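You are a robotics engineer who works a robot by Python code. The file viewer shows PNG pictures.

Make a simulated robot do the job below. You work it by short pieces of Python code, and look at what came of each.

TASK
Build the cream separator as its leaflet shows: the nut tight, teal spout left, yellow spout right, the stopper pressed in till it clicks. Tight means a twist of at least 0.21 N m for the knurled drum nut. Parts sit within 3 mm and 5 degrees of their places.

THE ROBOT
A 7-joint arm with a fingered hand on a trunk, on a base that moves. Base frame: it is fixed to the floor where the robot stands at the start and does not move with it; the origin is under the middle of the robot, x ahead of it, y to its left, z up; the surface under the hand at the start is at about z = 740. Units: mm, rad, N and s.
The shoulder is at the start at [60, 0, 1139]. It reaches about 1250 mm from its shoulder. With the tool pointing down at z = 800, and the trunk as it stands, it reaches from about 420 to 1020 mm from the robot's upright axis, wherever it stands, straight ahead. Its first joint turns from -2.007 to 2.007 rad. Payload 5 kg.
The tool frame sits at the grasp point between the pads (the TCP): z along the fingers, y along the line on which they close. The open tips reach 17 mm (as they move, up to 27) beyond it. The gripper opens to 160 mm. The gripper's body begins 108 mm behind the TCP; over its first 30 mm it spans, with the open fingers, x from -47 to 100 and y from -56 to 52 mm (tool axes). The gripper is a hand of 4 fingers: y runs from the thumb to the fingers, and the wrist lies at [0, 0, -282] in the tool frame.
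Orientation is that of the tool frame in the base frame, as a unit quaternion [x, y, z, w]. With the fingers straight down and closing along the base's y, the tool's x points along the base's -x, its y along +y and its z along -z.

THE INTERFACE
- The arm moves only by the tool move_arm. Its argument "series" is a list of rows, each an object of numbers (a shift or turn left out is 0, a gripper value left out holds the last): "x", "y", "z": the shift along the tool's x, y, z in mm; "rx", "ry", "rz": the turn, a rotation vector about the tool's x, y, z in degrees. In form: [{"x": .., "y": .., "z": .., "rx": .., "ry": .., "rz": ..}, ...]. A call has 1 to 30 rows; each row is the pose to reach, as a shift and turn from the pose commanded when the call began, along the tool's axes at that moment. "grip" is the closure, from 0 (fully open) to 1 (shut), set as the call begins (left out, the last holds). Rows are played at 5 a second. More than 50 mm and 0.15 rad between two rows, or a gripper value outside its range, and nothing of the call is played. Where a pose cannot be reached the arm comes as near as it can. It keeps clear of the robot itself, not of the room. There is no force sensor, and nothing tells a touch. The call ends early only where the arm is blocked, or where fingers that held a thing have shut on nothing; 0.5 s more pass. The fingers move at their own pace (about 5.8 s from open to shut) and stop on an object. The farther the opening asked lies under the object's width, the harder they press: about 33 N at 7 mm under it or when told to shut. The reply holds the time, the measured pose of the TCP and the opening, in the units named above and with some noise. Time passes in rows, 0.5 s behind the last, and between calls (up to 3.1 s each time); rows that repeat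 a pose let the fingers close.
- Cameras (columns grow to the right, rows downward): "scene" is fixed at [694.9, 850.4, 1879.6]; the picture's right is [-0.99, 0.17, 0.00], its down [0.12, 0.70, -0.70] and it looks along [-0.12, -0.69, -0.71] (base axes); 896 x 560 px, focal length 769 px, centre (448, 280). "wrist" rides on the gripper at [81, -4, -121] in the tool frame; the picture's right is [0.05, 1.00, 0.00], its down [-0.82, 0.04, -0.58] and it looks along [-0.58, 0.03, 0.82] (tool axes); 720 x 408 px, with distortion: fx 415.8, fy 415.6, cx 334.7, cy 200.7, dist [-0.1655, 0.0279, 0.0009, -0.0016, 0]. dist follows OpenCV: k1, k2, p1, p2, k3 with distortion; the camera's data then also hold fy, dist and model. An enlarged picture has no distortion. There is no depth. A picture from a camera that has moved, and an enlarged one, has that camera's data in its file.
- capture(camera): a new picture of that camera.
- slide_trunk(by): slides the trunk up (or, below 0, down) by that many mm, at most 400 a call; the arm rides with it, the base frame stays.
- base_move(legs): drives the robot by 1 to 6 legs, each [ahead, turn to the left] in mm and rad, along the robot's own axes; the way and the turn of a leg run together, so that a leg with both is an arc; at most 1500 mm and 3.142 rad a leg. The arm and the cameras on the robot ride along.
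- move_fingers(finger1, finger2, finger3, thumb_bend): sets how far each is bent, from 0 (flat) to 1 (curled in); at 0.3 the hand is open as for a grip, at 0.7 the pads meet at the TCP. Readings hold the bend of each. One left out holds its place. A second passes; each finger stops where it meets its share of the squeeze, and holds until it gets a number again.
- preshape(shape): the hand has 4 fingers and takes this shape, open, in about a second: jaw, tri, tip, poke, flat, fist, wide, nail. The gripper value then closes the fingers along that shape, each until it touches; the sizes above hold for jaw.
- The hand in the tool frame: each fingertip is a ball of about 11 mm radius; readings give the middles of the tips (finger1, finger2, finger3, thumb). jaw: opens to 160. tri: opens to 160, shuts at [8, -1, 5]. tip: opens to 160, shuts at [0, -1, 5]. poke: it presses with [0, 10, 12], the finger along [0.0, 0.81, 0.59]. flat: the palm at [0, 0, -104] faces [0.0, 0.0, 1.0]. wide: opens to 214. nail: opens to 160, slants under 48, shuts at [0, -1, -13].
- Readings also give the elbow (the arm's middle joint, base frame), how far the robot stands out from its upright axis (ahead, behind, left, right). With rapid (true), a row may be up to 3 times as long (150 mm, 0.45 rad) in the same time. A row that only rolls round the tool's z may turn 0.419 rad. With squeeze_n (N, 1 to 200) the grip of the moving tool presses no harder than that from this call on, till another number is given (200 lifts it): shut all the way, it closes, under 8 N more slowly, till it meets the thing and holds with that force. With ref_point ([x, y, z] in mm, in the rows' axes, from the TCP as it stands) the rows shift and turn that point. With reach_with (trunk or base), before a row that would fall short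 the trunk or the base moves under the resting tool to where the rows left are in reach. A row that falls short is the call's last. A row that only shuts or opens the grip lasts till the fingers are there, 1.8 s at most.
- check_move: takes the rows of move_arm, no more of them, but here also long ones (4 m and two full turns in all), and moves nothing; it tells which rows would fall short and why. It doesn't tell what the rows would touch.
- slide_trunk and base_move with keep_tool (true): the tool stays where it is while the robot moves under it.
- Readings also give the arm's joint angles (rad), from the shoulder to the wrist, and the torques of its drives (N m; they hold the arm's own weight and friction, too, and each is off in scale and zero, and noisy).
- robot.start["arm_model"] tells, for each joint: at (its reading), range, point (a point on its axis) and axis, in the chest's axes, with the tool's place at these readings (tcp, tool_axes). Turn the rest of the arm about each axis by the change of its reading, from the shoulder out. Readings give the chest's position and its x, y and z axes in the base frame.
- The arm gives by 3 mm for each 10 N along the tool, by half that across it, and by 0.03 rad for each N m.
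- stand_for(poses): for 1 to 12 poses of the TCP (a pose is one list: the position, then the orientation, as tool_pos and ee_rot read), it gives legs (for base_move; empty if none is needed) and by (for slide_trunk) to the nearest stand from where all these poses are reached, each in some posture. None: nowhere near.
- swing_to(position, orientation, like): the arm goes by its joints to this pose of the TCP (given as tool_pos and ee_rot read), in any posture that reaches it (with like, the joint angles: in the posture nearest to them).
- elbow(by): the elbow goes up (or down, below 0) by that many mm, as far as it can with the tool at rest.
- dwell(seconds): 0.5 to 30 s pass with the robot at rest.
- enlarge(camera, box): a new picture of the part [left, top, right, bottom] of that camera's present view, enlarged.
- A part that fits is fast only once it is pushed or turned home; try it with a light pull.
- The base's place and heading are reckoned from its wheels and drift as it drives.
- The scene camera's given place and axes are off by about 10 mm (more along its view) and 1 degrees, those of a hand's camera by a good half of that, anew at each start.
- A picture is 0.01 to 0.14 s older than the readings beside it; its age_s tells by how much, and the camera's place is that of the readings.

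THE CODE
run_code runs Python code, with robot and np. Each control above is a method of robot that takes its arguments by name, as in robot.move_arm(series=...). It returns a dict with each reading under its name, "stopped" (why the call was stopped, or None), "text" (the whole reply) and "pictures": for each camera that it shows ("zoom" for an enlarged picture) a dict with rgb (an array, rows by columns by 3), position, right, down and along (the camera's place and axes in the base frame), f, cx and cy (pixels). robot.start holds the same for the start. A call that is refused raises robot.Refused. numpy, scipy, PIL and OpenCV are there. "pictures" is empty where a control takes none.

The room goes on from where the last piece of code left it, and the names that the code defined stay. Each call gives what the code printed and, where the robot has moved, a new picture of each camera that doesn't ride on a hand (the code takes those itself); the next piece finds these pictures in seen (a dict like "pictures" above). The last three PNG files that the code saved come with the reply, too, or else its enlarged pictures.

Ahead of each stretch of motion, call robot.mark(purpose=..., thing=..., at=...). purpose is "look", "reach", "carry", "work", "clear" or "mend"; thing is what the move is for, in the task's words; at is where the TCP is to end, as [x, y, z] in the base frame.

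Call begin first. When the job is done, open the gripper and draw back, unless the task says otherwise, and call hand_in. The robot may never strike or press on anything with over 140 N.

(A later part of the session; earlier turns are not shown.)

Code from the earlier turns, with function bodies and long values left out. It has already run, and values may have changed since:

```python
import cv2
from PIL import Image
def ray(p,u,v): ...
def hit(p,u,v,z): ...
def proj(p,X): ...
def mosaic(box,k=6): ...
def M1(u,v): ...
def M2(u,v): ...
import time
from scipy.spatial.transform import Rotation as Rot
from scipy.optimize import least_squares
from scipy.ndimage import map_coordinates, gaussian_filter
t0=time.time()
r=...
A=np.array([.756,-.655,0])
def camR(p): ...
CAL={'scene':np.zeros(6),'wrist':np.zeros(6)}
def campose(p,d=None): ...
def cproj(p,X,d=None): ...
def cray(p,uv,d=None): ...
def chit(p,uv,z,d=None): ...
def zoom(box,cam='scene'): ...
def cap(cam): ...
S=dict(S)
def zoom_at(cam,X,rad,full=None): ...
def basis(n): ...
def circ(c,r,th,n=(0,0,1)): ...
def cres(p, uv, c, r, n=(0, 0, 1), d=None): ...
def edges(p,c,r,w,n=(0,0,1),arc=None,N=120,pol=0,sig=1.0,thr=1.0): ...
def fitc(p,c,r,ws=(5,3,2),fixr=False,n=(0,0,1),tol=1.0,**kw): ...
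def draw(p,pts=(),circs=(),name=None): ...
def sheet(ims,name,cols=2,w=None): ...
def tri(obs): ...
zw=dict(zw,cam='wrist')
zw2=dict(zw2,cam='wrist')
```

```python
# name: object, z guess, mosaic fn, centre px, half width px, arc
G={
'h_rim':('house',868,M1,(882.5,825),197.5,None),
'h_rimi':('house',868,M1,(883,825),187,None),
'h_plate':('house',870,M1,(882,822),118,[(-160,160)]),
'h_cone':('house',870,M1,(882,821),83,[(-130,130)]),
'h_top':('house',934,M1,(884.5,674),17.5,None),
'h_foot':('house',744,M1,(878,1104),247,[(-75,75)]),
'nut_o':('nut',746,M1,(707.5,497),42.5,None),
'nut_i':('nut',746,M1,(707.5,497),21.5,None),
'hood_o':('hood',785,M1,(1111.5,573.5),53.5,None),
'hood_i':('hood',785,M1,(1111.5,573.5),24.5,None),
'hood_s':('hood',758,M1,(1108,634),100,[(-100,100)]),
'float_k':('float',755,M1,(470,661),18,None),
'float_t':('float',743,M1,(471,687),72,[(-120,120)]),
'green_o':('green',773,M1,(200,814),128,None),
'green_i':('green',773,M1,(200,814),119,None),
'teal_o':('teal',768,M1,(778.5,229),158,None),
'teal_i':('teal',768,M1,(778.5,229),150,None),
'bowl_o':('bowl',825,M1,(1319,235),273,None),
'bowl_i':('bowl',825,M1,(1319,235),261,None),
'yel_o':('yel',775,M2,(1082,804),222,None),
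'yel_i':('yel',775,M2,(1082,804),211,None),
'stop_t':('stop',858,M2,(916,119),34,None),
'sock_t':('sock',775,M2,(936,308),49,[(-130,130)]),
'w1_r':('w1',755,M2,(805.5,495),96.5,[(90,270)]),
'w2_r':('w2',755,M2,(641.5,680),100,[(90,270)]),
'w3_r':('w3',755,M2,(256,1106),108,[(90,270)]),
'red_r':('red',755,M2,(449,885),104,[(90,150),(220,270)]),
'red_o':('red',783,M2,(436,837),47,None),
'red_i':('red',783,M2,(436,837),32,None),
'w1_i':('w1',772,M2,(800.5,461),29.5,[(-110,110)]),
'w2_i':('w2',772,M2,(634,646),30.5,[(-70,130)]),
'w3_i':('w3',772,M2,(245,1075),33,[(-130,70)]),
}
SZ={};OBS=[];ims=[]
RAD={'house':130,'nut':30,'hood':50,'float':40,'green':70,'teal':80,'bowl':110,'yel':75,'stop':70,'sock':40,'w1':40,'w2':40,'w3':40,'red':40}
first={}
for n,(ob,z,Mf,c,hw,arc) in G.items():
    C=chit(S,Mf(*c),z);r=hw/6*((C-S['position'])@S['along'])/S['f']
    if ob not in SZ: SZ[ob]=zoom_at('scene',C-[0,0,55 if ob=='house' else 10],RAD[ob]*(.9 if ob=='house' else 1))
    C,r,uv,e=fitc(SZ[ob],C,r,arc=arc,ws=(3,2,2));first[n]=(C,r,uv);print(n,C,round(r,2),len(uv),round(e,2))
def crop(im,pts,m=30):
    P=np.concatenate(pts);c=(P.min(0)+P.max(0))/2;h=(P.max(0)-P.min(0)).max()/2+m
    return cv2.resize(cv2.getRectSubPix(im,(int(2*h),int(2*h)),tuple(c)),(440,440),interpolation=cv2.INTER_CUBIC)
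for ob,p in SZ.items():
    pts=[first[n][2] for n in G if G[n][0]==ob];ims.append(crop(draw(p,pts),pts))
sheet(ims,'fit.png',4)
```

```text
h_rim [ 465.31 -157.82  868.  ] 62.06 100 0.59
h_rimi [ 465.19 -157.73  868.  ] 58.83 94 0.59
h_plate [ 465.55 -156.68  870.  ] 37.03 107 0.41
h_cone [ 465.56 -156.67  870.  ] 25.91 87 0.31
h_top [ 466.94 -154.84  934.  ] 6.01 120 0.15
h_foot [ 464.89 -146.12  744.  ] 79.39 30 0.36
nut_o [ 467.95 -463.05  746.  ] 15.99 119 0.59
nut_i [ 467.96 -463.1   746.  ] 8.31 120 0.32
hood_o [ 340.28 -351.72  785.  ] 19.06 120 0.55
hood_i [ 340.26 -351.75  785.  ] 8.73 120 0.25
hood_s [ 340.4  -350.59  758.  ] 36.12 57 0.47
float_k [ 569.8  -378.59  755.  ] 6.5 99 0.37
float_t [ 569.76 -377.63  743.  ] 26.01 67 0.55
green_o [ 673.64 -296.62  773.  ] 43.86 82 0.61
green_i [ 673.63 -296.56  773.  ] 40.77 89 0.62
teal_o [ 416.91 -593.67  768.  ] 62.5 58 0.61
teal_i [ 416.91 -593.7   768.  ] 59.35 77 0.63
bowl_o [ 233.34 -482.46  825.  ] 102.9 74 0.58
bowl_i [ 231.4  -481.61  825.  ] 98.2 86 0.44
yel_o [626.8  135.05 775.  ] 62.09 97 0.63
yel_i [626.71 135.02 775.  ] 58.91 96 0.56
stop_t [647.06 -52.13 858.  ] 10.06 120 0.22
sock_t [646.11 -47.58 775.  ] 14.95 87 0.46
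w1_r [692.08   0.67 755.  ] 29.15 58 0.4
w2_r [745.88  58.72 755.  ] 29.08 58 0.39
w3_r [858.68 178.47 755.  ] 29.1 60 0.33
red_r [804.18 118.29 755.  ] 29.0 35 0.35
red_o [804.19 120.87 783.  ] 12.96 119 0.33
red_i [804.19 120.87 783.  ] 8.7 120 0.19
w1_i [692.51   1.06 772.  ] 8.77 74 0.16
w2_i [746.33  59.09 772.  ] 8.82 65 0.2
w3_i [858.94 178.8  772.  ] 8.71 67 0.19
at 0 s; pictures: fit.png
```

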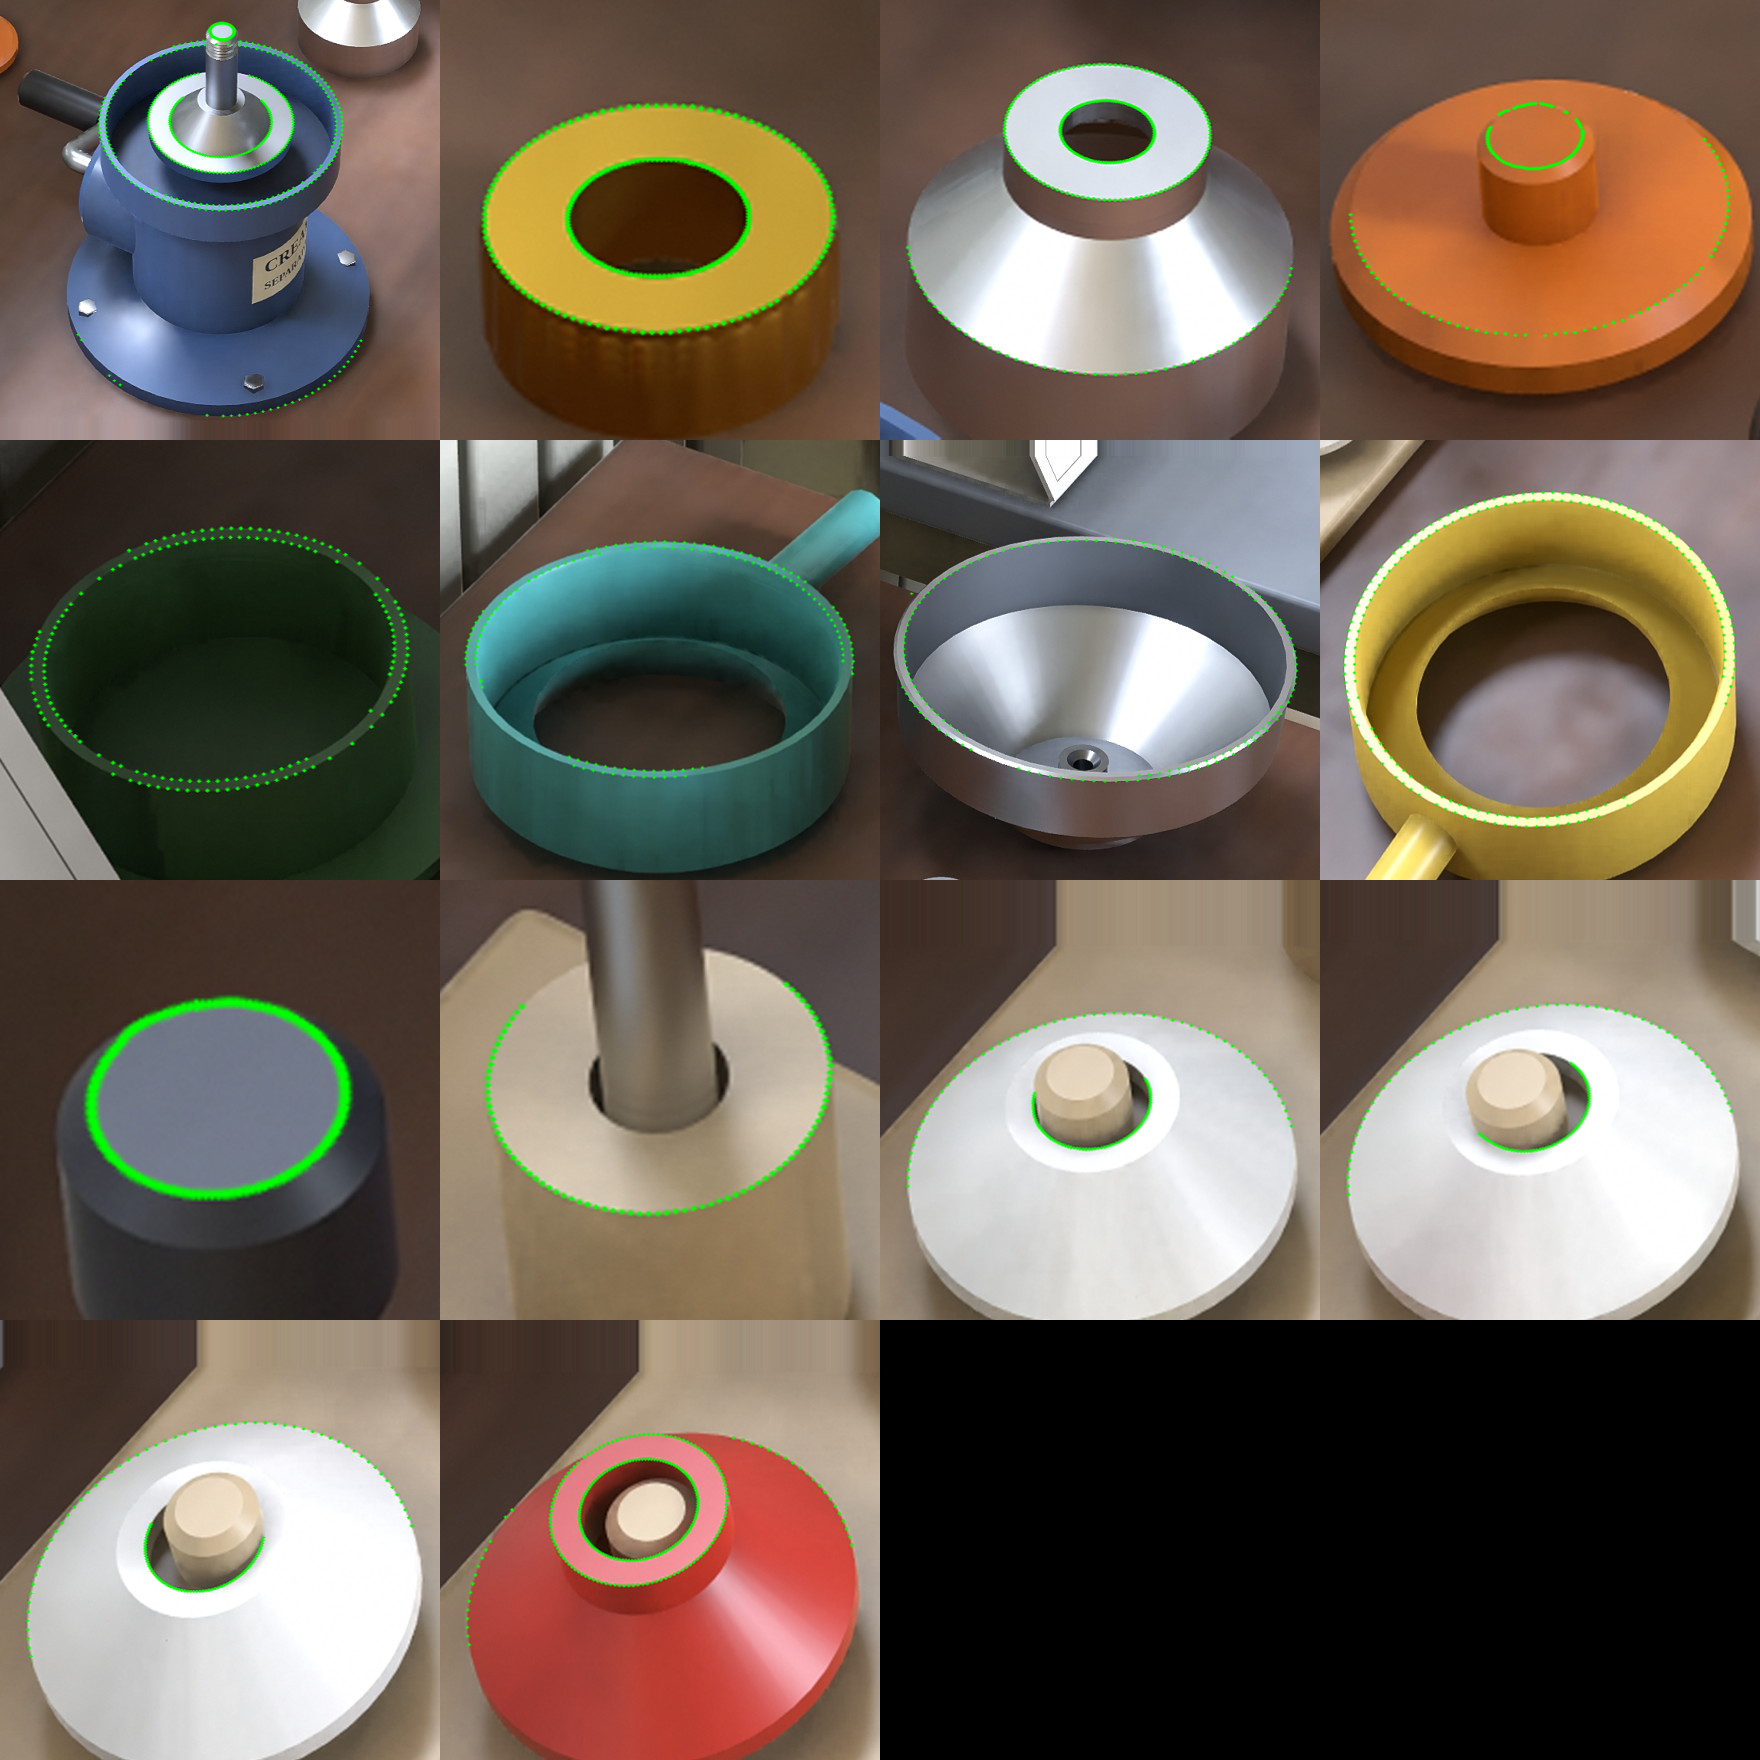

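```python
def fite(p,c,r,ws=(5,3,2),tol=1.0,n0=(0,0,1),ns=.03,**kw):
    c=np.array(c,float);n0=np.array(n0,float)/n0[2];x=np.r_[c[:2],r,n0[:2]];x0=x.copy()
    for w in ws:
        uv=edges(p,[x[0],x[1],c[2]],x[2],w,n=(x[3],x[4],1),**kw)
        if len(uv)<8:return x,uv[:0],9
        f=lambda x:cres(p,uv,[x[0],x[1],c[2]],x[2],(x[3],x[4],1))
        for sc in (w/2,.5):
            g=lambda x:np.r_[np.sign(f(x))*sc*np.sqrt(np.log1p((f(x)/sc)**2)),(x-x0)/[20,20,1,ns,ns]]
            x=least_squares(g,x,x_scale=[1,1,1,.02,.02]).x
    e=f(x);ok=np.abs(e)<tol
    return x,uv[ok],e[ok].std()
OBJ={};CI={};OBS=[];STOP={}
G.pop('h_foot');G.pop('bowl_o')
for n,(ob,z,Mf,c,hw,arc) in G.items():
    C,r,_=first[n]
    x,uv,e=fite(SZ[ob],C,r,arc=arc,ws=(3,2,2));print(n,x[:3],x[3:]*1000,len(uv),round(e,2))
    OBJ.setdefault(ob,x[:2].copy());CI[n]=dict(ob=ob,r=x[2],z=float(z),arc=arc);OBS.append((SZ[ob],n,uv))
def cen(n):return np.r_[OBJ[CI[n]['ob']],CI[n]['z']]
PTS={};POBS=[]   # world points
EXTRA=[]
def bundle(verbose=True,sp=.25,sr=.8):
    idx={};x0=[]
    def add(k,v):idx[k]=slice(len(x0),len(x0)+len(v));x0.extend(v)
    for k in CAL:add(k,CAL[k])
    for k in STOP:add(('s',k),STOP[k])
    for k in OBJ:add(('o',k),OBJ[k])
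    for k in CI:add(('c',k),[CI[k]['r'],CI[k]['z']])
    for k in PTS:add(('p',k),PTS[k])
    x0=np.array(x0,float);blocks=[]
    def dd(x,p):return x[idx[p['cam']]]+(x[idx[('s',p['stop'])]] if p['cam']=='wrist' else 0)
    def ck(p):return [p['cam']]+([('s',p['stop'])] if p['cam']=='wrist' else [])
    for p,n,uv in OBS:
        uv=uv[::max(1,len(uv)//40)];o=('o',CI[n]['ob']);c=('c',n)
        blocks.append((ck(p)+[o,c],lambda x,p=p,uv=uv,o=o,c=c:cres(p,uv,np.r_[x[idx[o]],x[idx[c]][1]],x[idx[c]][0],d=dd(x,p))/(.4*np.sqrt(max(len(uv),10)/10)),(p['cam'],p.get('stop'),n,len(uv))))
    for p,n,uv,sg in POBS:
        blocks.append((ck(p)+[('p',n)],lambda x,p=p,n=n,uv=uv,sg=sg:(cproj(p,x[idx[('p',n)]],dd(x,p))-uv)/sg,(p['cam'],p.get('stop'),n,1)))
    for keys,f,nm in EXTRA: blocks.append((keys,lambda x,keys=keys,f=f:np.atleast_1d(f(*[x[idx[k]] for k in keys])),nm))
    blocks.append((['scene'],lambda x:x[idx['scene']]/[8,8,15,12,12,12],'ps'))
    blocks.append((['wrist'],lambda x:x[idx['wrist']]/[4,4,7,7,7,7],'pw'))
    for k in STOP:blocks.append(([('s',k)],lambda x,k=k:x[idx[('s',k)]]/([sp]*3+[sr]*3),('stop',k)))
    x=x0.copy()
    for it in range(5):
        Hh=np.eye(len(x))/60**2;g=(x-x0)/60**2;rep=[]
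        for keys,f,nm in blocks:
            ii=np.concatenate([np.arange(len(x))[idx[k]] for k in keys]);e=f(x);J=np.zeros((len(e),len(ii)))
            for j,i in enumerate(ii):
                y=x.copy();y[i]+=1e-3;J[:,j]=(f(y)-e)/1e-3
            w=1 if it<2 else 1/max(1,(e@e)/25)
            Hh[np.ix_(ii,ii)]+=w*J.T@J;g[ii]+=w*J.T@e;rep.append((round(e@e,1),nm))
        x=x-np.linalg.solve(Hh,g)
    sd=np.sqrt(np.diag(np.linalg.inv(Hh)))
    for k in CAL:CAL[k]=x[idx[k]].copy()
    for k in STOP:STOP[k][:]=x[idx[('s',k)]]
    for k in OBJ:OBJ[k]=x[idx[('o',k)]].copy()
    for k in PTS:PTS[k]=x[idx[('p',k)]].copy()
    for k in CI:CI[k]['r'],CI[k]['z']=x[idx[('c',k)]]
    for k in CAL:print(k,CAL[k],'sd',sd[idx[k]])
    print('worst',sorted(rep,key=lambda a:-a[0])[:6])
    if verbose:
        for k in STOP:print('stop',k,STOP[k])
        for k in OBJ:
            if verbose is True or k in verbose: print(k,OBJ[k],sd[idx[('o',k)]],' | '.join('%s r%.2f z%.1f(%.1f)'%(n,c['r'],c['z'],sd[idx[('c',n)]][1]) for n,c in CI.items() if c['ob']==k))
        for k in PTS:print(k,PTS[k],sd[idx[('p',k)]])
def wobs(stop,spec,ws=(8,4,2),add=True,name='fit.png',cam='wrist',rad=None):
    STOP.setdefault(stop,np.zeros(6)) if cam=='wrist' else 0
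    full=cap(cam);ims=[];out=[]
    for names in spec:
        names=[(n,CI[n]['arc']) if isinstance(n,str) else n for n in names]
        Cs=np.array([cen(n) for n,_ in names]);C=Cs.mean(0);rd=rad or max(CI[n]['r']+abs(CI[n]['z']-C[2])*.7 for n,_ in names)+12
        try:p=zoom_at(cam,C,rd,full)
        except Exception as ex: print(names,ex);continue
        if cam=='wrist':p['stop']=stop;p['extra']=STOP[stop]
        pts=[];sh=np.zeros(3)
        for k,(n,arc) in enumerate(names):
            x,uv,e=fite(p,cen(n)+sh,CI[n]['r'],ws=ws if k==0 else (3,2,2),arc=arc,ns=.01,sig=1.3 if cam=='wrist' else 1.)
            print(n,'shift',x[:2]-cen(n)[:2],'dr %.2f'%(x[2]-CI[n]['r']),x[3:]*1000,len(uv),round(e,2))
            if k==0:sh[:2]=x[:2]-cen(n)[:2]
            if len(uv)>15:out.append((p,n,uv));pts.append(uv)
        ims.append(draw(p,pts))
    if add:OBS.extend(out)
    sheet(ims+[full['rgb']],name,2);return out
for a,b in [('w1_r','w2_r'),('w1_r','w3_r'),('w1_i','w2_i'),('w1_i','w3_i')]:
    EXTRA.append(([('c',a),('c',b)],lambda u,v:(u-v)/[.05,.15],a+b))
new=wobs(0,[['nut_o','nut_i'],['green_o','green_i'],[('h_plate',[(-130,30)]),('h_rim',[(-150,30)]),('h_rimi',[(-150,30)])],['h_top']],add=False,ws=(7,4,2))
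```

```text
h_rim [ 465.28 -157.7    61.99] [14.15 -2.93] 116 0.1
h_rimi [ 465.27 -157.68   58.8 ] [15.39 -4.01] 117 0.14
h_plate [ 465.54 -156.73   37.04] [14.14 -1.44] 107 0.07
h_cone [ 465.54 -156.67   25.92] [14.41 -3.91] 87 0.09
h_top [ 466.94 -154.84    6.  ] [2.86 0.72] 120 0.15
nut_o [ 467.95 -463.08   15.99] [14.9  -2.83] 120 0.15
nut_i [ 467.96 -463.1     8.32] [13.77 -5.37] 120 0.13
hood_o [ 340.27 -351.74   19.07] [14.85 -4.53] 120 0.09
hood_i [ 340.26 -351.75    8.73] [13.63 -4.18] 120 0.07
hood_s [ 340.23 -350.38   36.07] [13.65 -6.58] 67 0.16
float_k [ 569.78 -378.6     6.49] [15.56  3.91] 98 0.32
float_t [ 569.69 -377.42   25.97] [13.67 -6.16] 77 0.22
green_o [ 673.65 -296.59   43.91] [14.64 -3.33] 120 0.14
green_i [ 673.66 -296.59   40.83] [15.05 -3.28] 119 0.2
teal_o [ 417.1  -593.75   62.5 ] [14.37 -4.54] 119 0.13
teal_i [ 417.12 -593.8    59.36] [13.53 -3.98] 114 0.2
bowl_i [ 231.05 -481.87   98.57] [ 2.47 -5.94] 85 0.36
yel_o [626.88 134.99  62.13] [14.31 -4.7 ] 120 0.16
yel_i [626.86 134.97  58.94] [14.54 -4.18] 109 0.24
stop_t [647.05 -52.12  10.03] [11.6   5.91] 120 0.15
sock_t [646.08 -47.57  14.96] [15.49 -2.54] 87 0.15
w1_r [692.24   0.5   29.11] [15.16 -5.43] 60 0.14
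w2_r [746.02  58.57  29.04] [14.26 -4.84] 60 0.17
w3_r [858.82 178.34  29.06] [13.64 -3.96] 60 0.13
red_r [804.23 118.41  29.03] [10.81  0.95] 34 0.13
red_o [804.19 120.87  12.99] [14.53 -4.14] 120 0.12
red_i [804.2  120.87   8.71] [11.06 -3.58] 120 0.08
w1_i [692.49   1.06   8.77] [ 8.3  -0.76] 74 0.12
w2_i [746.38  59.07   8.87] [-8.11 -9.39] 67 0.21
w3_i [858.91 178.79   8.75] [ 11.81 -10.42] 67 0.09
nut_o shift [-0.49 -2.43] dr 0.19 [ 1.01 -3.02] 120 0.12
nut_i shift [-0.49 -2.43] dr 0.08 [-1.07 -1.5 ] 120 0.06
green_o shift [ 2.5  -0.13] dr -0.97 [-5.07 14.17] 68 0.31
green_i shift [ 4.  -0.6] dr 0.46 [ -0.34 -15.87] 89 0.28
h_plate shift [0.15 3.99] dr 0.85 [ 0.51 -3.57] 50 0.08
h_rim shift [-0.99  3.16] dr -0.30 [3.24 5.79] 39 0.42
h_rimi shift [-0.02  4.04] dr 0.70 [4.31 0.3 ] 45 0.42
h_top shift [0.37 0.45] dr 0.40 [1.24 2.03] 28 0.45
at 0 s; pictures: fit.png
```

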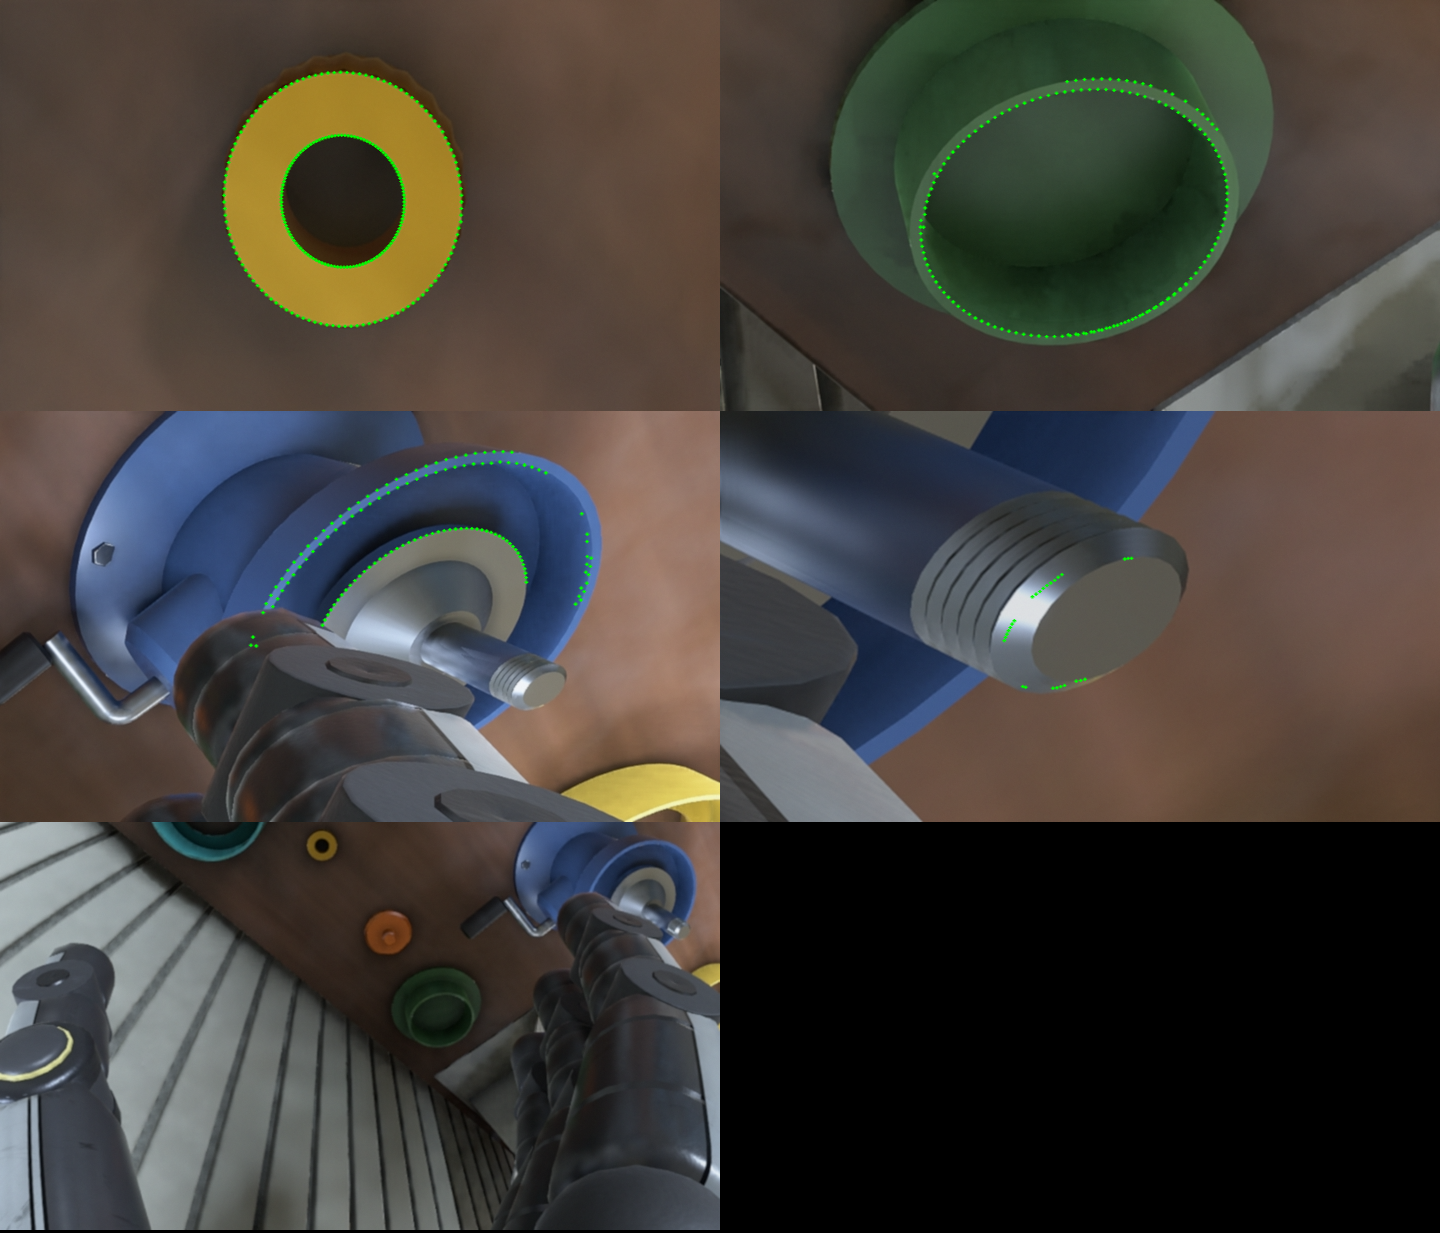

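```python
OBS[:]=[o for o in OBS if o[1]!='bowl_i']
base_n=len(OBS)
OBS.extend([o for o in new if o[1] in('nut_o','nut_i','green_i','h_plate')])
bundle(False)
del OBS[base_n:]
new=wobs(0,[['nut_o','nut_i'],['green_i','green_o'],[('h_plate',[(-130,30)]),('h_rim',[(-150,20)]),('h_rimi',[(-150,20)])],['h_top'],['float_t','float_k']],add=False,ws=(5,3,2))
```

```text
scene [ 5.34 -1.37 -3.77  1.31 -6.15 15.16] sd [ 6.01  5.17 12.64  0.64  3.19  3.25]
wrist [ 0.03  0.52  3.58 -1.55 -6.89 -1.58] sd [3.87 3.71 5.45 1.89 3.15 3.86]
worst [(np.float64(13.7), ('wrist', 0, 'green_i', 45)), (np.float64(8.7), ('scene', None, 'w2_i', 67)), (np.float64(6.4), ('scene', None, 'float_k', 49)), (np.float64(3.9), ('scene', None, 'green_i', 60)), (np.float64(3.8), ('scene', None, 'yel_i', 55)), (np.float64(3.7), ('scene', None, 'w2_r', 60))]
nut_o shift [-0.05  0.01] dr -0.00 [5.31 1.26] 120 0.11
nut_i shift [-0.05  0.01] dr -0.01 [1.64 0.46] 120 0.05
green_i shift [ 0.1  -0.13] dr 0.03 [ 0.29 -1.1 ] 116 0.25
green_o shift [ 0.11 -0.14] dr 0.00 [ 0.19 -1.43] 116 0.19
h_plate shift [0.07 0.02] dr 0.02 [-0.84 -0.13] 50 0.08
h_rim shift [0.1  0.05] dr 0.08 [-0.83  0.  ] 56 0.1
h_rimi shift [ 0.06 -0.01] dr 0.05 [ 3.63 -0.68] 55 0.23
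h_top shift [-0.   -0.01] dr -0.05 [-2.31  1.55] 118 0.21
float_t shift [-0.39 -1.59] dr 0.65 [ 2.36 -2.8 ] 18 0.46
float_k shift [-0.88 -2.56] dr 0.34 [ 0.64 -6.23] 74 0.41
at 0 s; pictures: fit.png
```

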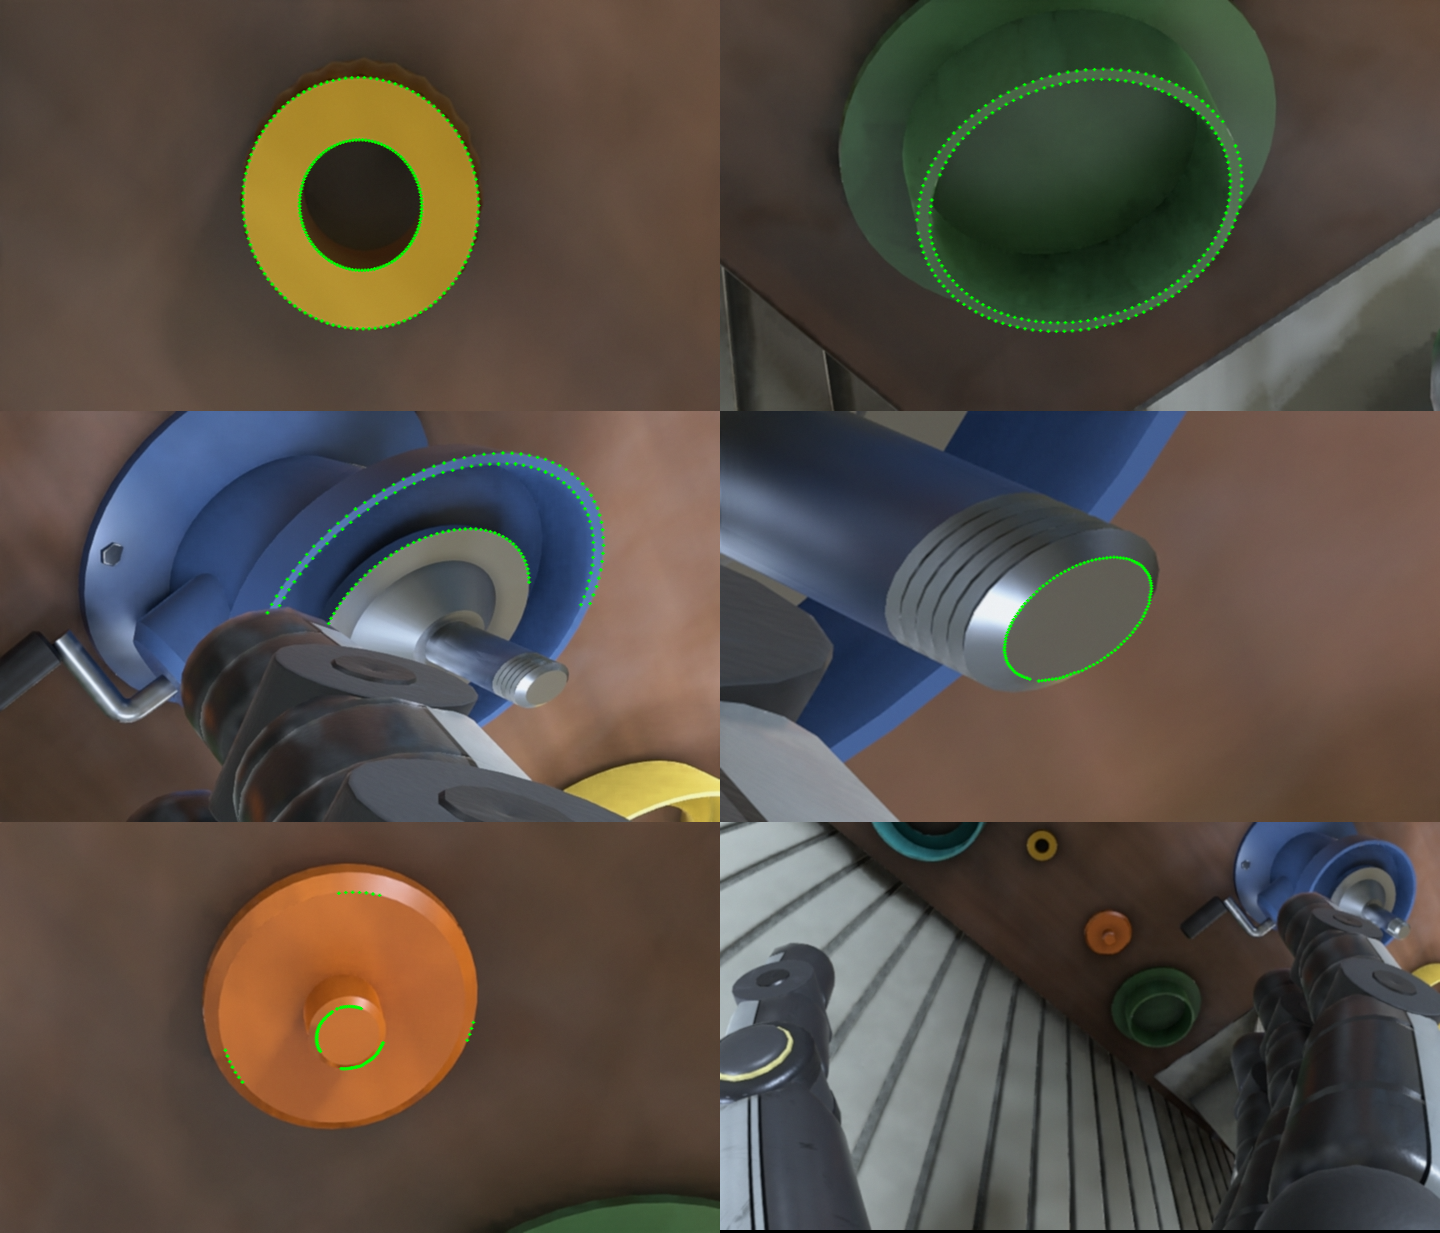

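```python
OBS.extend([o for o in new if not o[1].startswith('float')])
bundle(True)
ST={k:robot.start[k] for k in robot.start if k not in('pictures','arm_model')}
def Tm(s=None):
    s=s or ST;return np.array(s['tool_pos'],float),Rot.from_quat(s['ee_rot']).as_matrix()
def tips(s=None):
    s=s or ST;P,R=Tm(s);return P+np.array(s['fingertips'])@R.T
def ballc(p,X,r=11):
    o,_=campose(p);v=X-o;D=np.linalg.norm(v);v/=D
    return (X-v*r*r/D,r*np.sqrt(1-r*r/D/D),v)
T=tips();ims=[]
for cam,i,rd in [('wrist',3,22),('wrist',1,35),('scene',1,45),('scene',3,45)]:
    p=zoom_at(cam,T[i],rd);ims.append(draw(p,circs=[ballc(p,t) for t in T]))
sheet(ims,'tips.png',2)
```

```text
scene [ 4.95 -1.68 -3.35  1.38 -5.89 15.55] sd [ 6.01  5.14 12.63  0.56  3.18  3.23]
wrist [-0.13  0.79  3.47 -0.71 -7.49 -2.03] sd [3.87 3.71 5.44 1.01 2.8  3.75]
worst [(np.float64(8.6), ('scene', None, 'w2_i', 67)), (np.float64(6.5), ('scene', None, 'float_k', 49)), (np.float64(5.5), ('wrist', 0, 'green_i', 58)), (np.float64(4.7), ('wrist', 0, 'h_rimi', 55)), (np.float64(3.8), ('scene', None, 'yel_i', 55)), (np.float64(3.7), ('scene', None, 'w2_r', 60))]
stop 0 [-0.    0.    0.   -0.01 -0.1  -0.03]
house [ 467.84 -160.81] [4.07 3.89] h_rim r62.18 z869.5(5.4) | h_rimi r58.96 z869.6(5.4) | h_plate r37.21 z870.5(5.4) | h_cone r26.01 z870.5(5.4) | h_top r5.99 z932.8(5.2)
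nut [ 469.9 -469.2] [4.39 3.94] nut_o r16.06 z747.0(6.0) | nut_i r8.34 z747.0(6.0)
hood [ 342.6  -354.02] [10.2  31.91] hood_o r19.11 z786.0(28.8) | hood_i r8.74 z786.0(28.8) | hood_s r36.19 z757.8(29.5)
float [ 573.18 -378.42] [ 5.7  36.68] float_k r6.50 z763.2(33.2) | float_t r25.94 z750.3(33.6)
green [ 677.15 -303.74] [4.59 3.82] green_o r44.10 z776.1(5.9) | green_i r40.98 z776.1(5.9)
teal [ 417.98 -598.07] [ 8.98 40.48] teal_o r62.64 z770.3(31.0) | teal_i r59.50 z770.3(31.0)
bowl [ 231.05 -481.87] [60. 60.] bowl_i r98.57 z825.0(60.0)
yel [633.17 130.3 ] [ 4.97 25.86] yel_o r62.35 z776.2(38.5) | yel_i r59.16 z776.3(38.5)
stop [651.05 -53.79] [ 4.76 40.03] stop_t r10.07 z864.5(44.9)
sock [651.23 -51.97] [ 4.74 38.22] sock_t r15.00 z778.6(46.5)
w1 [698.15  -5.9 ] [ 4.59 17.77] w1_r r29.24 z756.7(22.2) | w1_i r8.82 z773.0(21.8)
w2 [752.64  51.71] [ 4.91 16.81] w2_r r29.22 z756.8(22.2) | w2_i r8.83 z773.0(21.8)
w3 [866.99 170.51] [ 6.29 14.95] w3_r r29.24 z756.7(22.2) | w3_i r8.81 z773.0(21.8)
red [811.35 112.49] [ 6.08 22.56] red_r r29.14 z759.1(32.7) | red_o r13.08 z783.3(32.0) | red_i r8.78 z783.3(32.0)
at 0 s; pictures: tips.png
```

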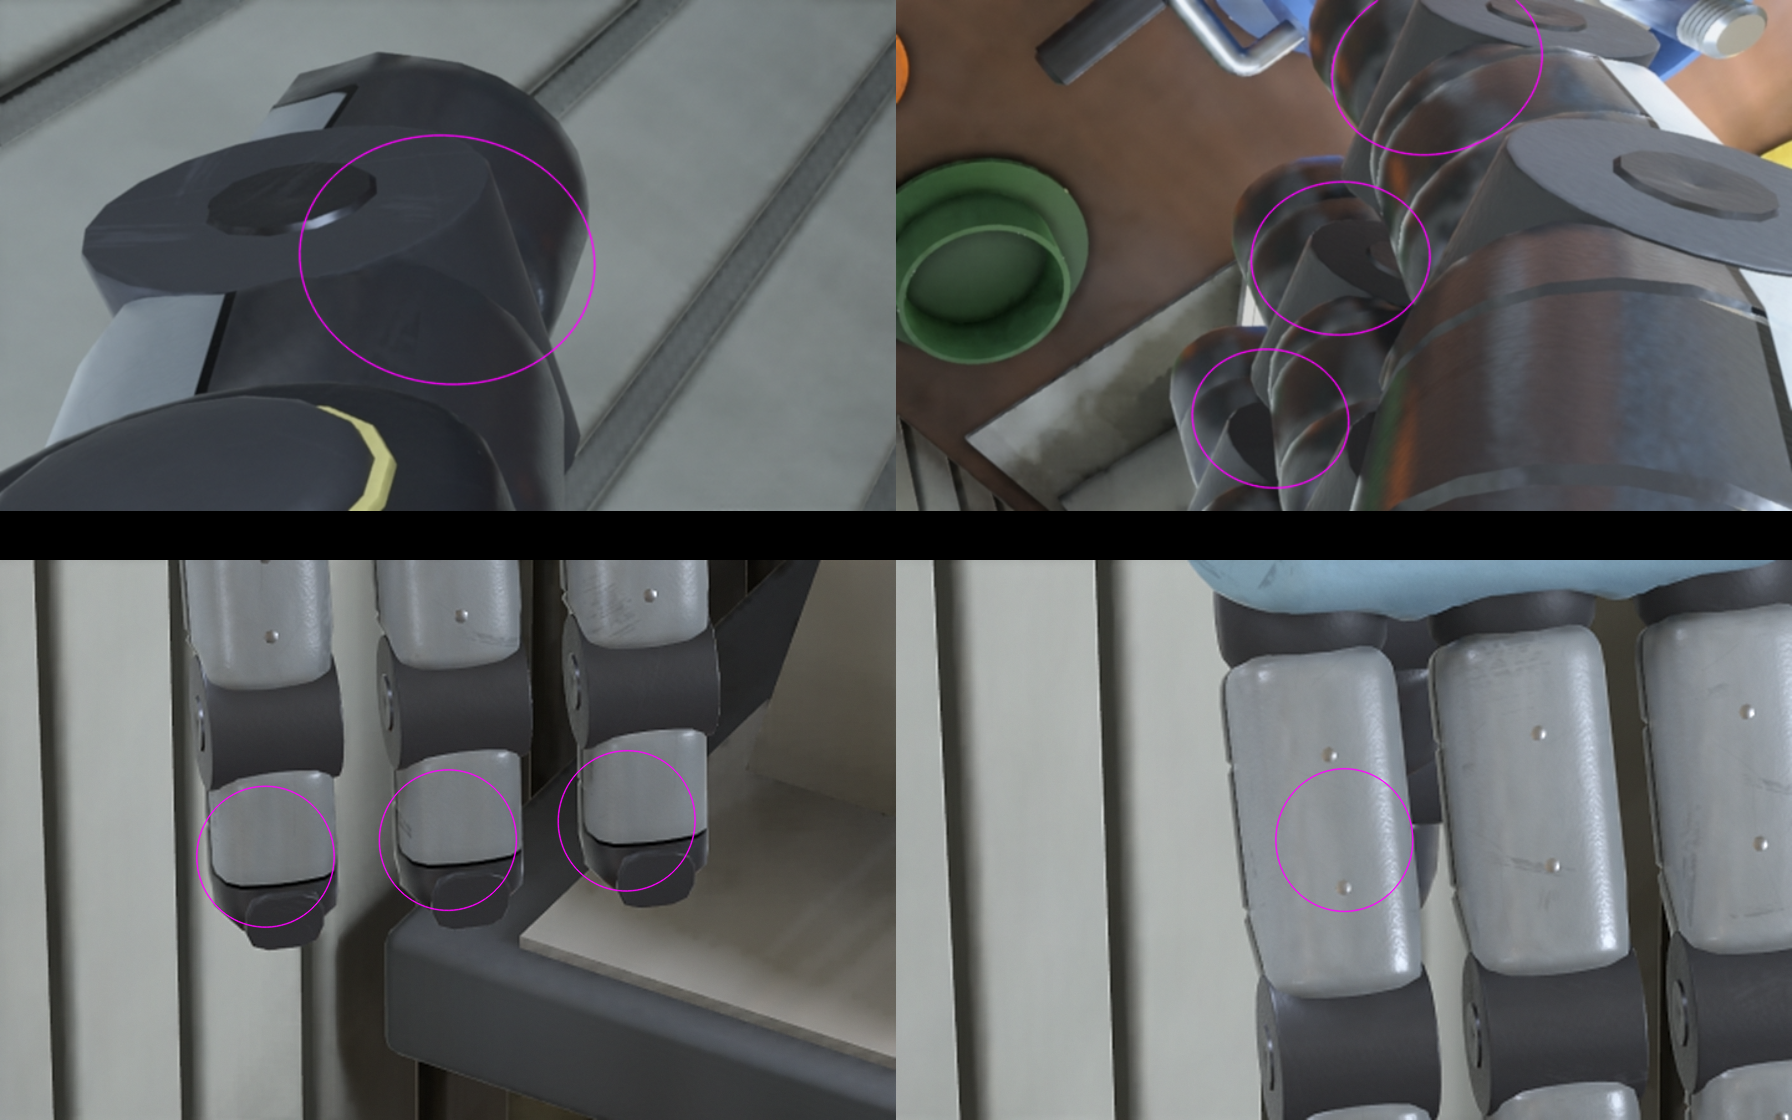

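```python
from scipy.spatial.transform import Slerp
def Ry(psi):
    a=np.radians(psi);return np.array([[np.cos(a),np.sin(a),0],[np.sin(a),-np.cos(a),0],[0,0,-1.]])
CMD={'P':np.array([450.,-453.6,1102.1]),'R':Ry(180),'psi':180.,'tilt':np.zeros(3)}
LOG=[]
def upd(r,show=True):
    for k in r:
        if k!='pictures':ST[k]=r[k]
    LOG.append((dict(ST),{k:np.copy(v) for k,v in CMD.items()}))
    P,R=Tm()
    if show:
        print('t',ST['t'],'pos',P,'err',P-CMD['P'],'rot err mrad',Rot.from_matrix(R@CMD['R'].T).as_rotvec()*1000,'open',ST['opening'],'stopped',r['stopped'])
        print('   q',ST['joint angles'],'tq',ST['joint torques'],'\n   tips',ST['fingertips'],'bend',ST['bend'])
    return r
def poseR(psi,tilt):return Rot.from_rotvec(tilt).as_matrix()@Ry(psi)
def row(P,R):
    d=CMD['R'].T@(P-CMD['P']);w=np.degrees(Rot.from_matrix(CMD['R'].T@R).as_rotvec())
    return dict(zip(['x','y','z','rx','ry','rz'],[round(float(a),3) for a in np.r_[d,w]]))
def plan(wps,v=42,blend=40,acc=14,n=None,wmax=.135):
    # wps: (pos,psi[,tilt]) ; corners are rounded, speed ramps up and down
    Q=[np.r_[CMD['P'],CMD['psi'],CMD['tilt']]]
    for w in wps:Q.append(np.r_[w[0],Q[-1][3] if len(w)<2 or w[1] is None else w[1],Q[-1][4:] if len(w)<3 else w[2]])
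    Q=np.array(Q,float);D=[Q[0]];bl=np.broadcast_to(blend,(max(len(Q)-2,1),))
    for i in range(1,len(Q)-1):
        l0,l1=np.linalg.norm(Q[i,:3]-Q[i-1,:3])+1e-9,np.linalg.norm(Q[i+1,:3]-Q[i,:3])+1e-9
        a=Q[i]+(Q[i-1]-Q[i])*min(bl[i-1]/l0,1 if i==1 else .5);b=Q[i]+(Q[i+1]-Q[i])*min(bl[i-1]/l1,1 if i==len(Q)-2 else .5)
        D+=[(1-t)**2*a+2*t*(1-t)*Q[i]+t*t*b for t in np.linspace(0,1,15)]
    D=np.array(D+[Q[-1]]);d=np.diff(D,axis=0)
    ds=np.maximum(np.linalg.norm(d[:,:3],axis=1),np.hypot(np.radians(d[:,3]),np.linalg.norm(d[:,4:],axis=1))*v/wmax)+1e-9
    s=np.r_[0,np.cumsum(ds)];k=1
    prof=lambda k:np.minimum(v,acc*np.minimum(np.arange(k)+.7,np.arange(k)[::-1]+.7))
    while prof(k).sum()<s[-1]:k+=1
    if n:k=max(k,n)
    u=np.cumsum(prof(k));u*=s[-1]/u[-1]
    return np.stack([np.interp(u,s,D[:,j]) for j in range(7)],1)
def play(Q,show=True,**kw):
    for i in range(0,len(Q),30):
        q=Q[i:i+30];r=robot.move_arm(series=[row(a[:3],poseR(a[3],a[4:])) for a in q],**kw);kw={}
        a=q[-1];CMD.update(P=a[:3].copy(),R=poseR(a[3],a[4:]),psi=a[3],tilt=a[4:].copy());upd(r,show)
        if r['stopped']:print(r['text']);raise RuntimeError('stopped')
    return r
def go(wps,v=42,blend=40,acc=14,n=None,wmax=.135,**kw):return play(plan(wps,v,blend,acc,n,wmax),**kw)
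def check(wps,**kw):
    Q=plan(wps,**kw);print(len(Q),'rows');Q=Q[np.unique(np.linspace(0,len(Q)-1,min(30,len(Q))).round().astype(int))]
    print(robot.check_move(series=[row(a[:3],poseR(a[3],a[4:])) for a in Q])['text'])
def mark(purpose,thing,at):robot.mark(purpose=purpose,thing=thing,at=[round(float(a),1) for a in at])
def gv(op):return float(1-op/160)
check([([630,-90,990],55),([698,-5,860],49),([698,-5,775],49)])
mark('reach','first white disc',[698,-5,775])
r=go([([630,-90,990],55)],grip=gv(82));print(r['text']);print(r['pictures'].keys())
Image.fromarray(cap('wrist')['rgb']).save('w.png')
```

```text
25 rows
every row is in reach
fingertips at the last pose, as now bent (base frame): [[786.0, -42.0, 768.0], [766.0, -64.0, 768.0], [746.0, -87.0, 768.0], [628.0, 55.0, 771.0]]
t 4.2 pos [630.  -90.4 989.6] err [ 0.  -0.4 -0.4] rot err mrad [-3.62  2.62 -4.02] open 82.0 stopped None
   q [0.326, 0.408, 0.209, 1.997, -0.129, 0.752, 0.574] tq [0.43, -31.36, 2.03, -12.77, 0.23, -0.21, -0.22] 
   tips [[29.7, 51.8, 6.7], [0.0, 50.9, 5.6], [-30.0, 51.9, 5.9], [0.2, -54.1, 4.2]] bend [0.5, 0.5, 0.5, 0.49]
t: 4.2
tool_pos: [630.0, -90.4, 989.6]
ee_rot: [0.888, 0.46, -0.002, 0.001]
opening: 82.0
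shape: jaw
bend: [0.5, 0.5, 0.5, 0.49]
fingertips: [[29.7, 51.8, 6.7], [0.0, 50.9, 5.6], [-30.0, 51.9, 5.9], [0.2, -54.1, 4.2]]
joint angles: [0.326, 0.408, 0.209, 1.997, -0.129, 0.752, 0.574]
joint torques: [0.43, -31.36, 2.03, -12.77, 0.23, -0.21, -0.22]
elbow: [288.7, -67.7, 1577.6]
joints allow a turn about the tool's z of: [3.491, -4.363]
trunk travel left (down, up): [-494.0, 496.0]
robot x, y, heading: [-0.3, 3.4, -0.0]
stands out: [727.0, 310.0, 350.0, 350.0]
chest position: [-0.7, 0.2, 1138.0]
chest axes: [[1.0, 0.0, 0.0], [0.0, 1.0, -0.0001], [0.0, 0.0001, 1.0]]
dict_keys([])
at 4 s; pictures: scene, w.png
```

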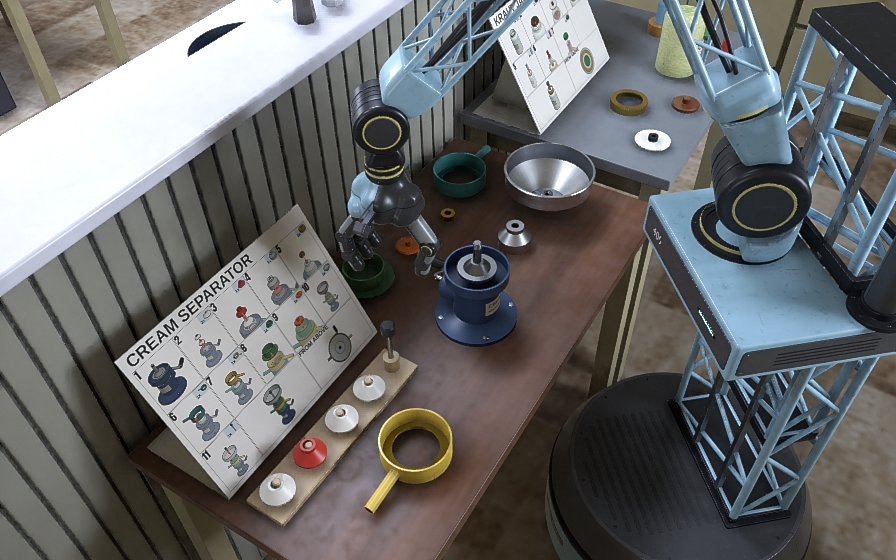

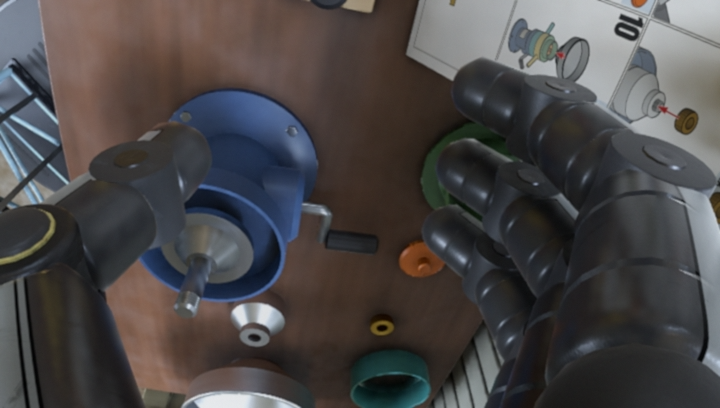

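```python
def coarse(p,cs,rng=8,step=None,n=(0,0,1)):
    g=gaussian_filter(p['rgb'].astype(np.float32),(1.5,1.5,0));gy,gx=np.gradient(g,axis=(0,1));o,_=campose(p)
    X=[];X2=[]
    for c,r,arc in cs:
        az=np.arctan2(o[1]-c[1],o[0]-c[0]);th=np.concatenate([az+np.radians(np.arange(a,b,6)) for a,b in (arc or [(0,360)])])
        X.append(circ(c,r,th,n));X2.append(circ(c,r,th+1e-3,n))
    X=np.concatenate(X);T=cproj(p,np.concatenate(X2))-cproj(p,X);T/=np.linalg.norm(T,axis=1)[:,None]
    step=step or 1.5*np.linalg.norm(X[0]-o)/p['f'];a=np.arange(-rng,rng+1e-6,step);sh=np.array([[u,v,0] for u in a for v in a])
    P=cproj(p,X[None]+sh[:,None]).astype(int);h,w=g.shape[:2];ok=(P[...,0]>=0)&(P[...,0]<w)&(P[...,1]>=0)&(P[...,1]<h)
    i,j=P[...,1].clip(0,h-1),P[...,0].clip(0,w-1)
    m=np.linalg.norm(gx[i,j]*T[:,1,None]-gy[i,j]*T[:,0,None],axis=2)-2*np.linalg.norm(gx[i,j]*T[:,0,None]+gy[i,j]*T[:,1,None],axis=2)
    return sh[(np.sqrt(m.clip(0))*ok).sum(1).argmax()]
def wobs(stop,spec,ws=(4,3,2),add=True,name='fit.png',cam='wrist',rad=None,rng=3):
    if cam=='wrist':STOP.setdefault(stop,np.zeros(6))
    full=cap(cam);ims=[];out=[]
    for names in spec:
        names=[(n,CI[n]['arc']) if isinstance(n,str) else n for n in names]
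        Cs=np.array([cen(n) for n,_ in names]);C=Cs.mean(0);rd=rad or max(CI[n]['r']+abs(CI[n]['z']-C[2])*.7 for n,_ in names)+12
        try:p=zoom_at(cam,C,rd,full)
        except Exception as ex: print(names,ex);continue
        if cam=='wrist':p['stop']=stop;p['extra']=STOP[stop]
        pts=[];sh=coarse(p,[(cen(n),CI[n]['r'],a) for n,a in names],rng) if rng else np.zeros(3)
        for k,(n,arc) in enumerate(names):
            x,uv,e=fite(p,cen(n)+sh,CI[n]['r'],ws=ws,arc=arc,ns=.01,sig=1.3 if cam=='wrist' else 1.)
            print(n,'shift',x[:2]-cen(n)[:2],'dr %.2f'%(x[2]-CI[n]['r']),x[3:]*1000,len(uv),round(e,2))
            if len(uv)>15:out.append((p,n,uv));pts.append(uv)
        ims.append(draw(p,pts))
    if add:OBS.extend(out)
    sheet(ims+([full['rgb']] if len(ims)%2 else []),name,2);return out
new=wobs(1,[['nut_o','nut_i'],['hood_o','hood_i'],['teal_o','teal_i'],[('h_plate',[(-150,20)])],[('h_rim',[(-160,0)]),('h_rimi',[(-160,0)])],['h_top']],add=False,rng=14)
T=tips();TP=[zoom_at('wrist',t,20) for t in T];ST1=dict(ST)
sheet([draw(p,circs=[ballc(p,t) for t in T]) for p in TP],'tips.png',2)
```

```text
nut_o shift [-0.75  9.27] dr -0.01 [1.65 2.01] 120 0.07
nut_i shift [-0.74  9.27] dr -0.02 [0.65 1.13] 120 0.06
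hood_o shift [-1.16  9.68] dr 0.03 [1.44 1.43] 120 0.06
hood_i shift [-1.15  9.69] dr 0.01 [-0.07  0.02] 120 0.05
teal_o shift [-4.    5.77] dr -0.23 [-3.97 10.57] 79 0.38
teal_i shift [-4.67  5.79] dr 0.39 [-4.77  6.92] 76 0.4
h_plate shift [0.52 9.64] dr -0.16 [1.01 1.04] 57 0.1
h_rim shift [0.42 9.69] dr -0.04 [-0.67  0.01] 54 0.19
h_rimi shift [0.53 9.81] dr -0.09 [-0.89  0.72] 54 0.14
h_top shift [0.78 9.9 ] dr -0.04 [1.04 0.92] 112 0.2
at 4 s; pictures: fit.png, tips.png
```

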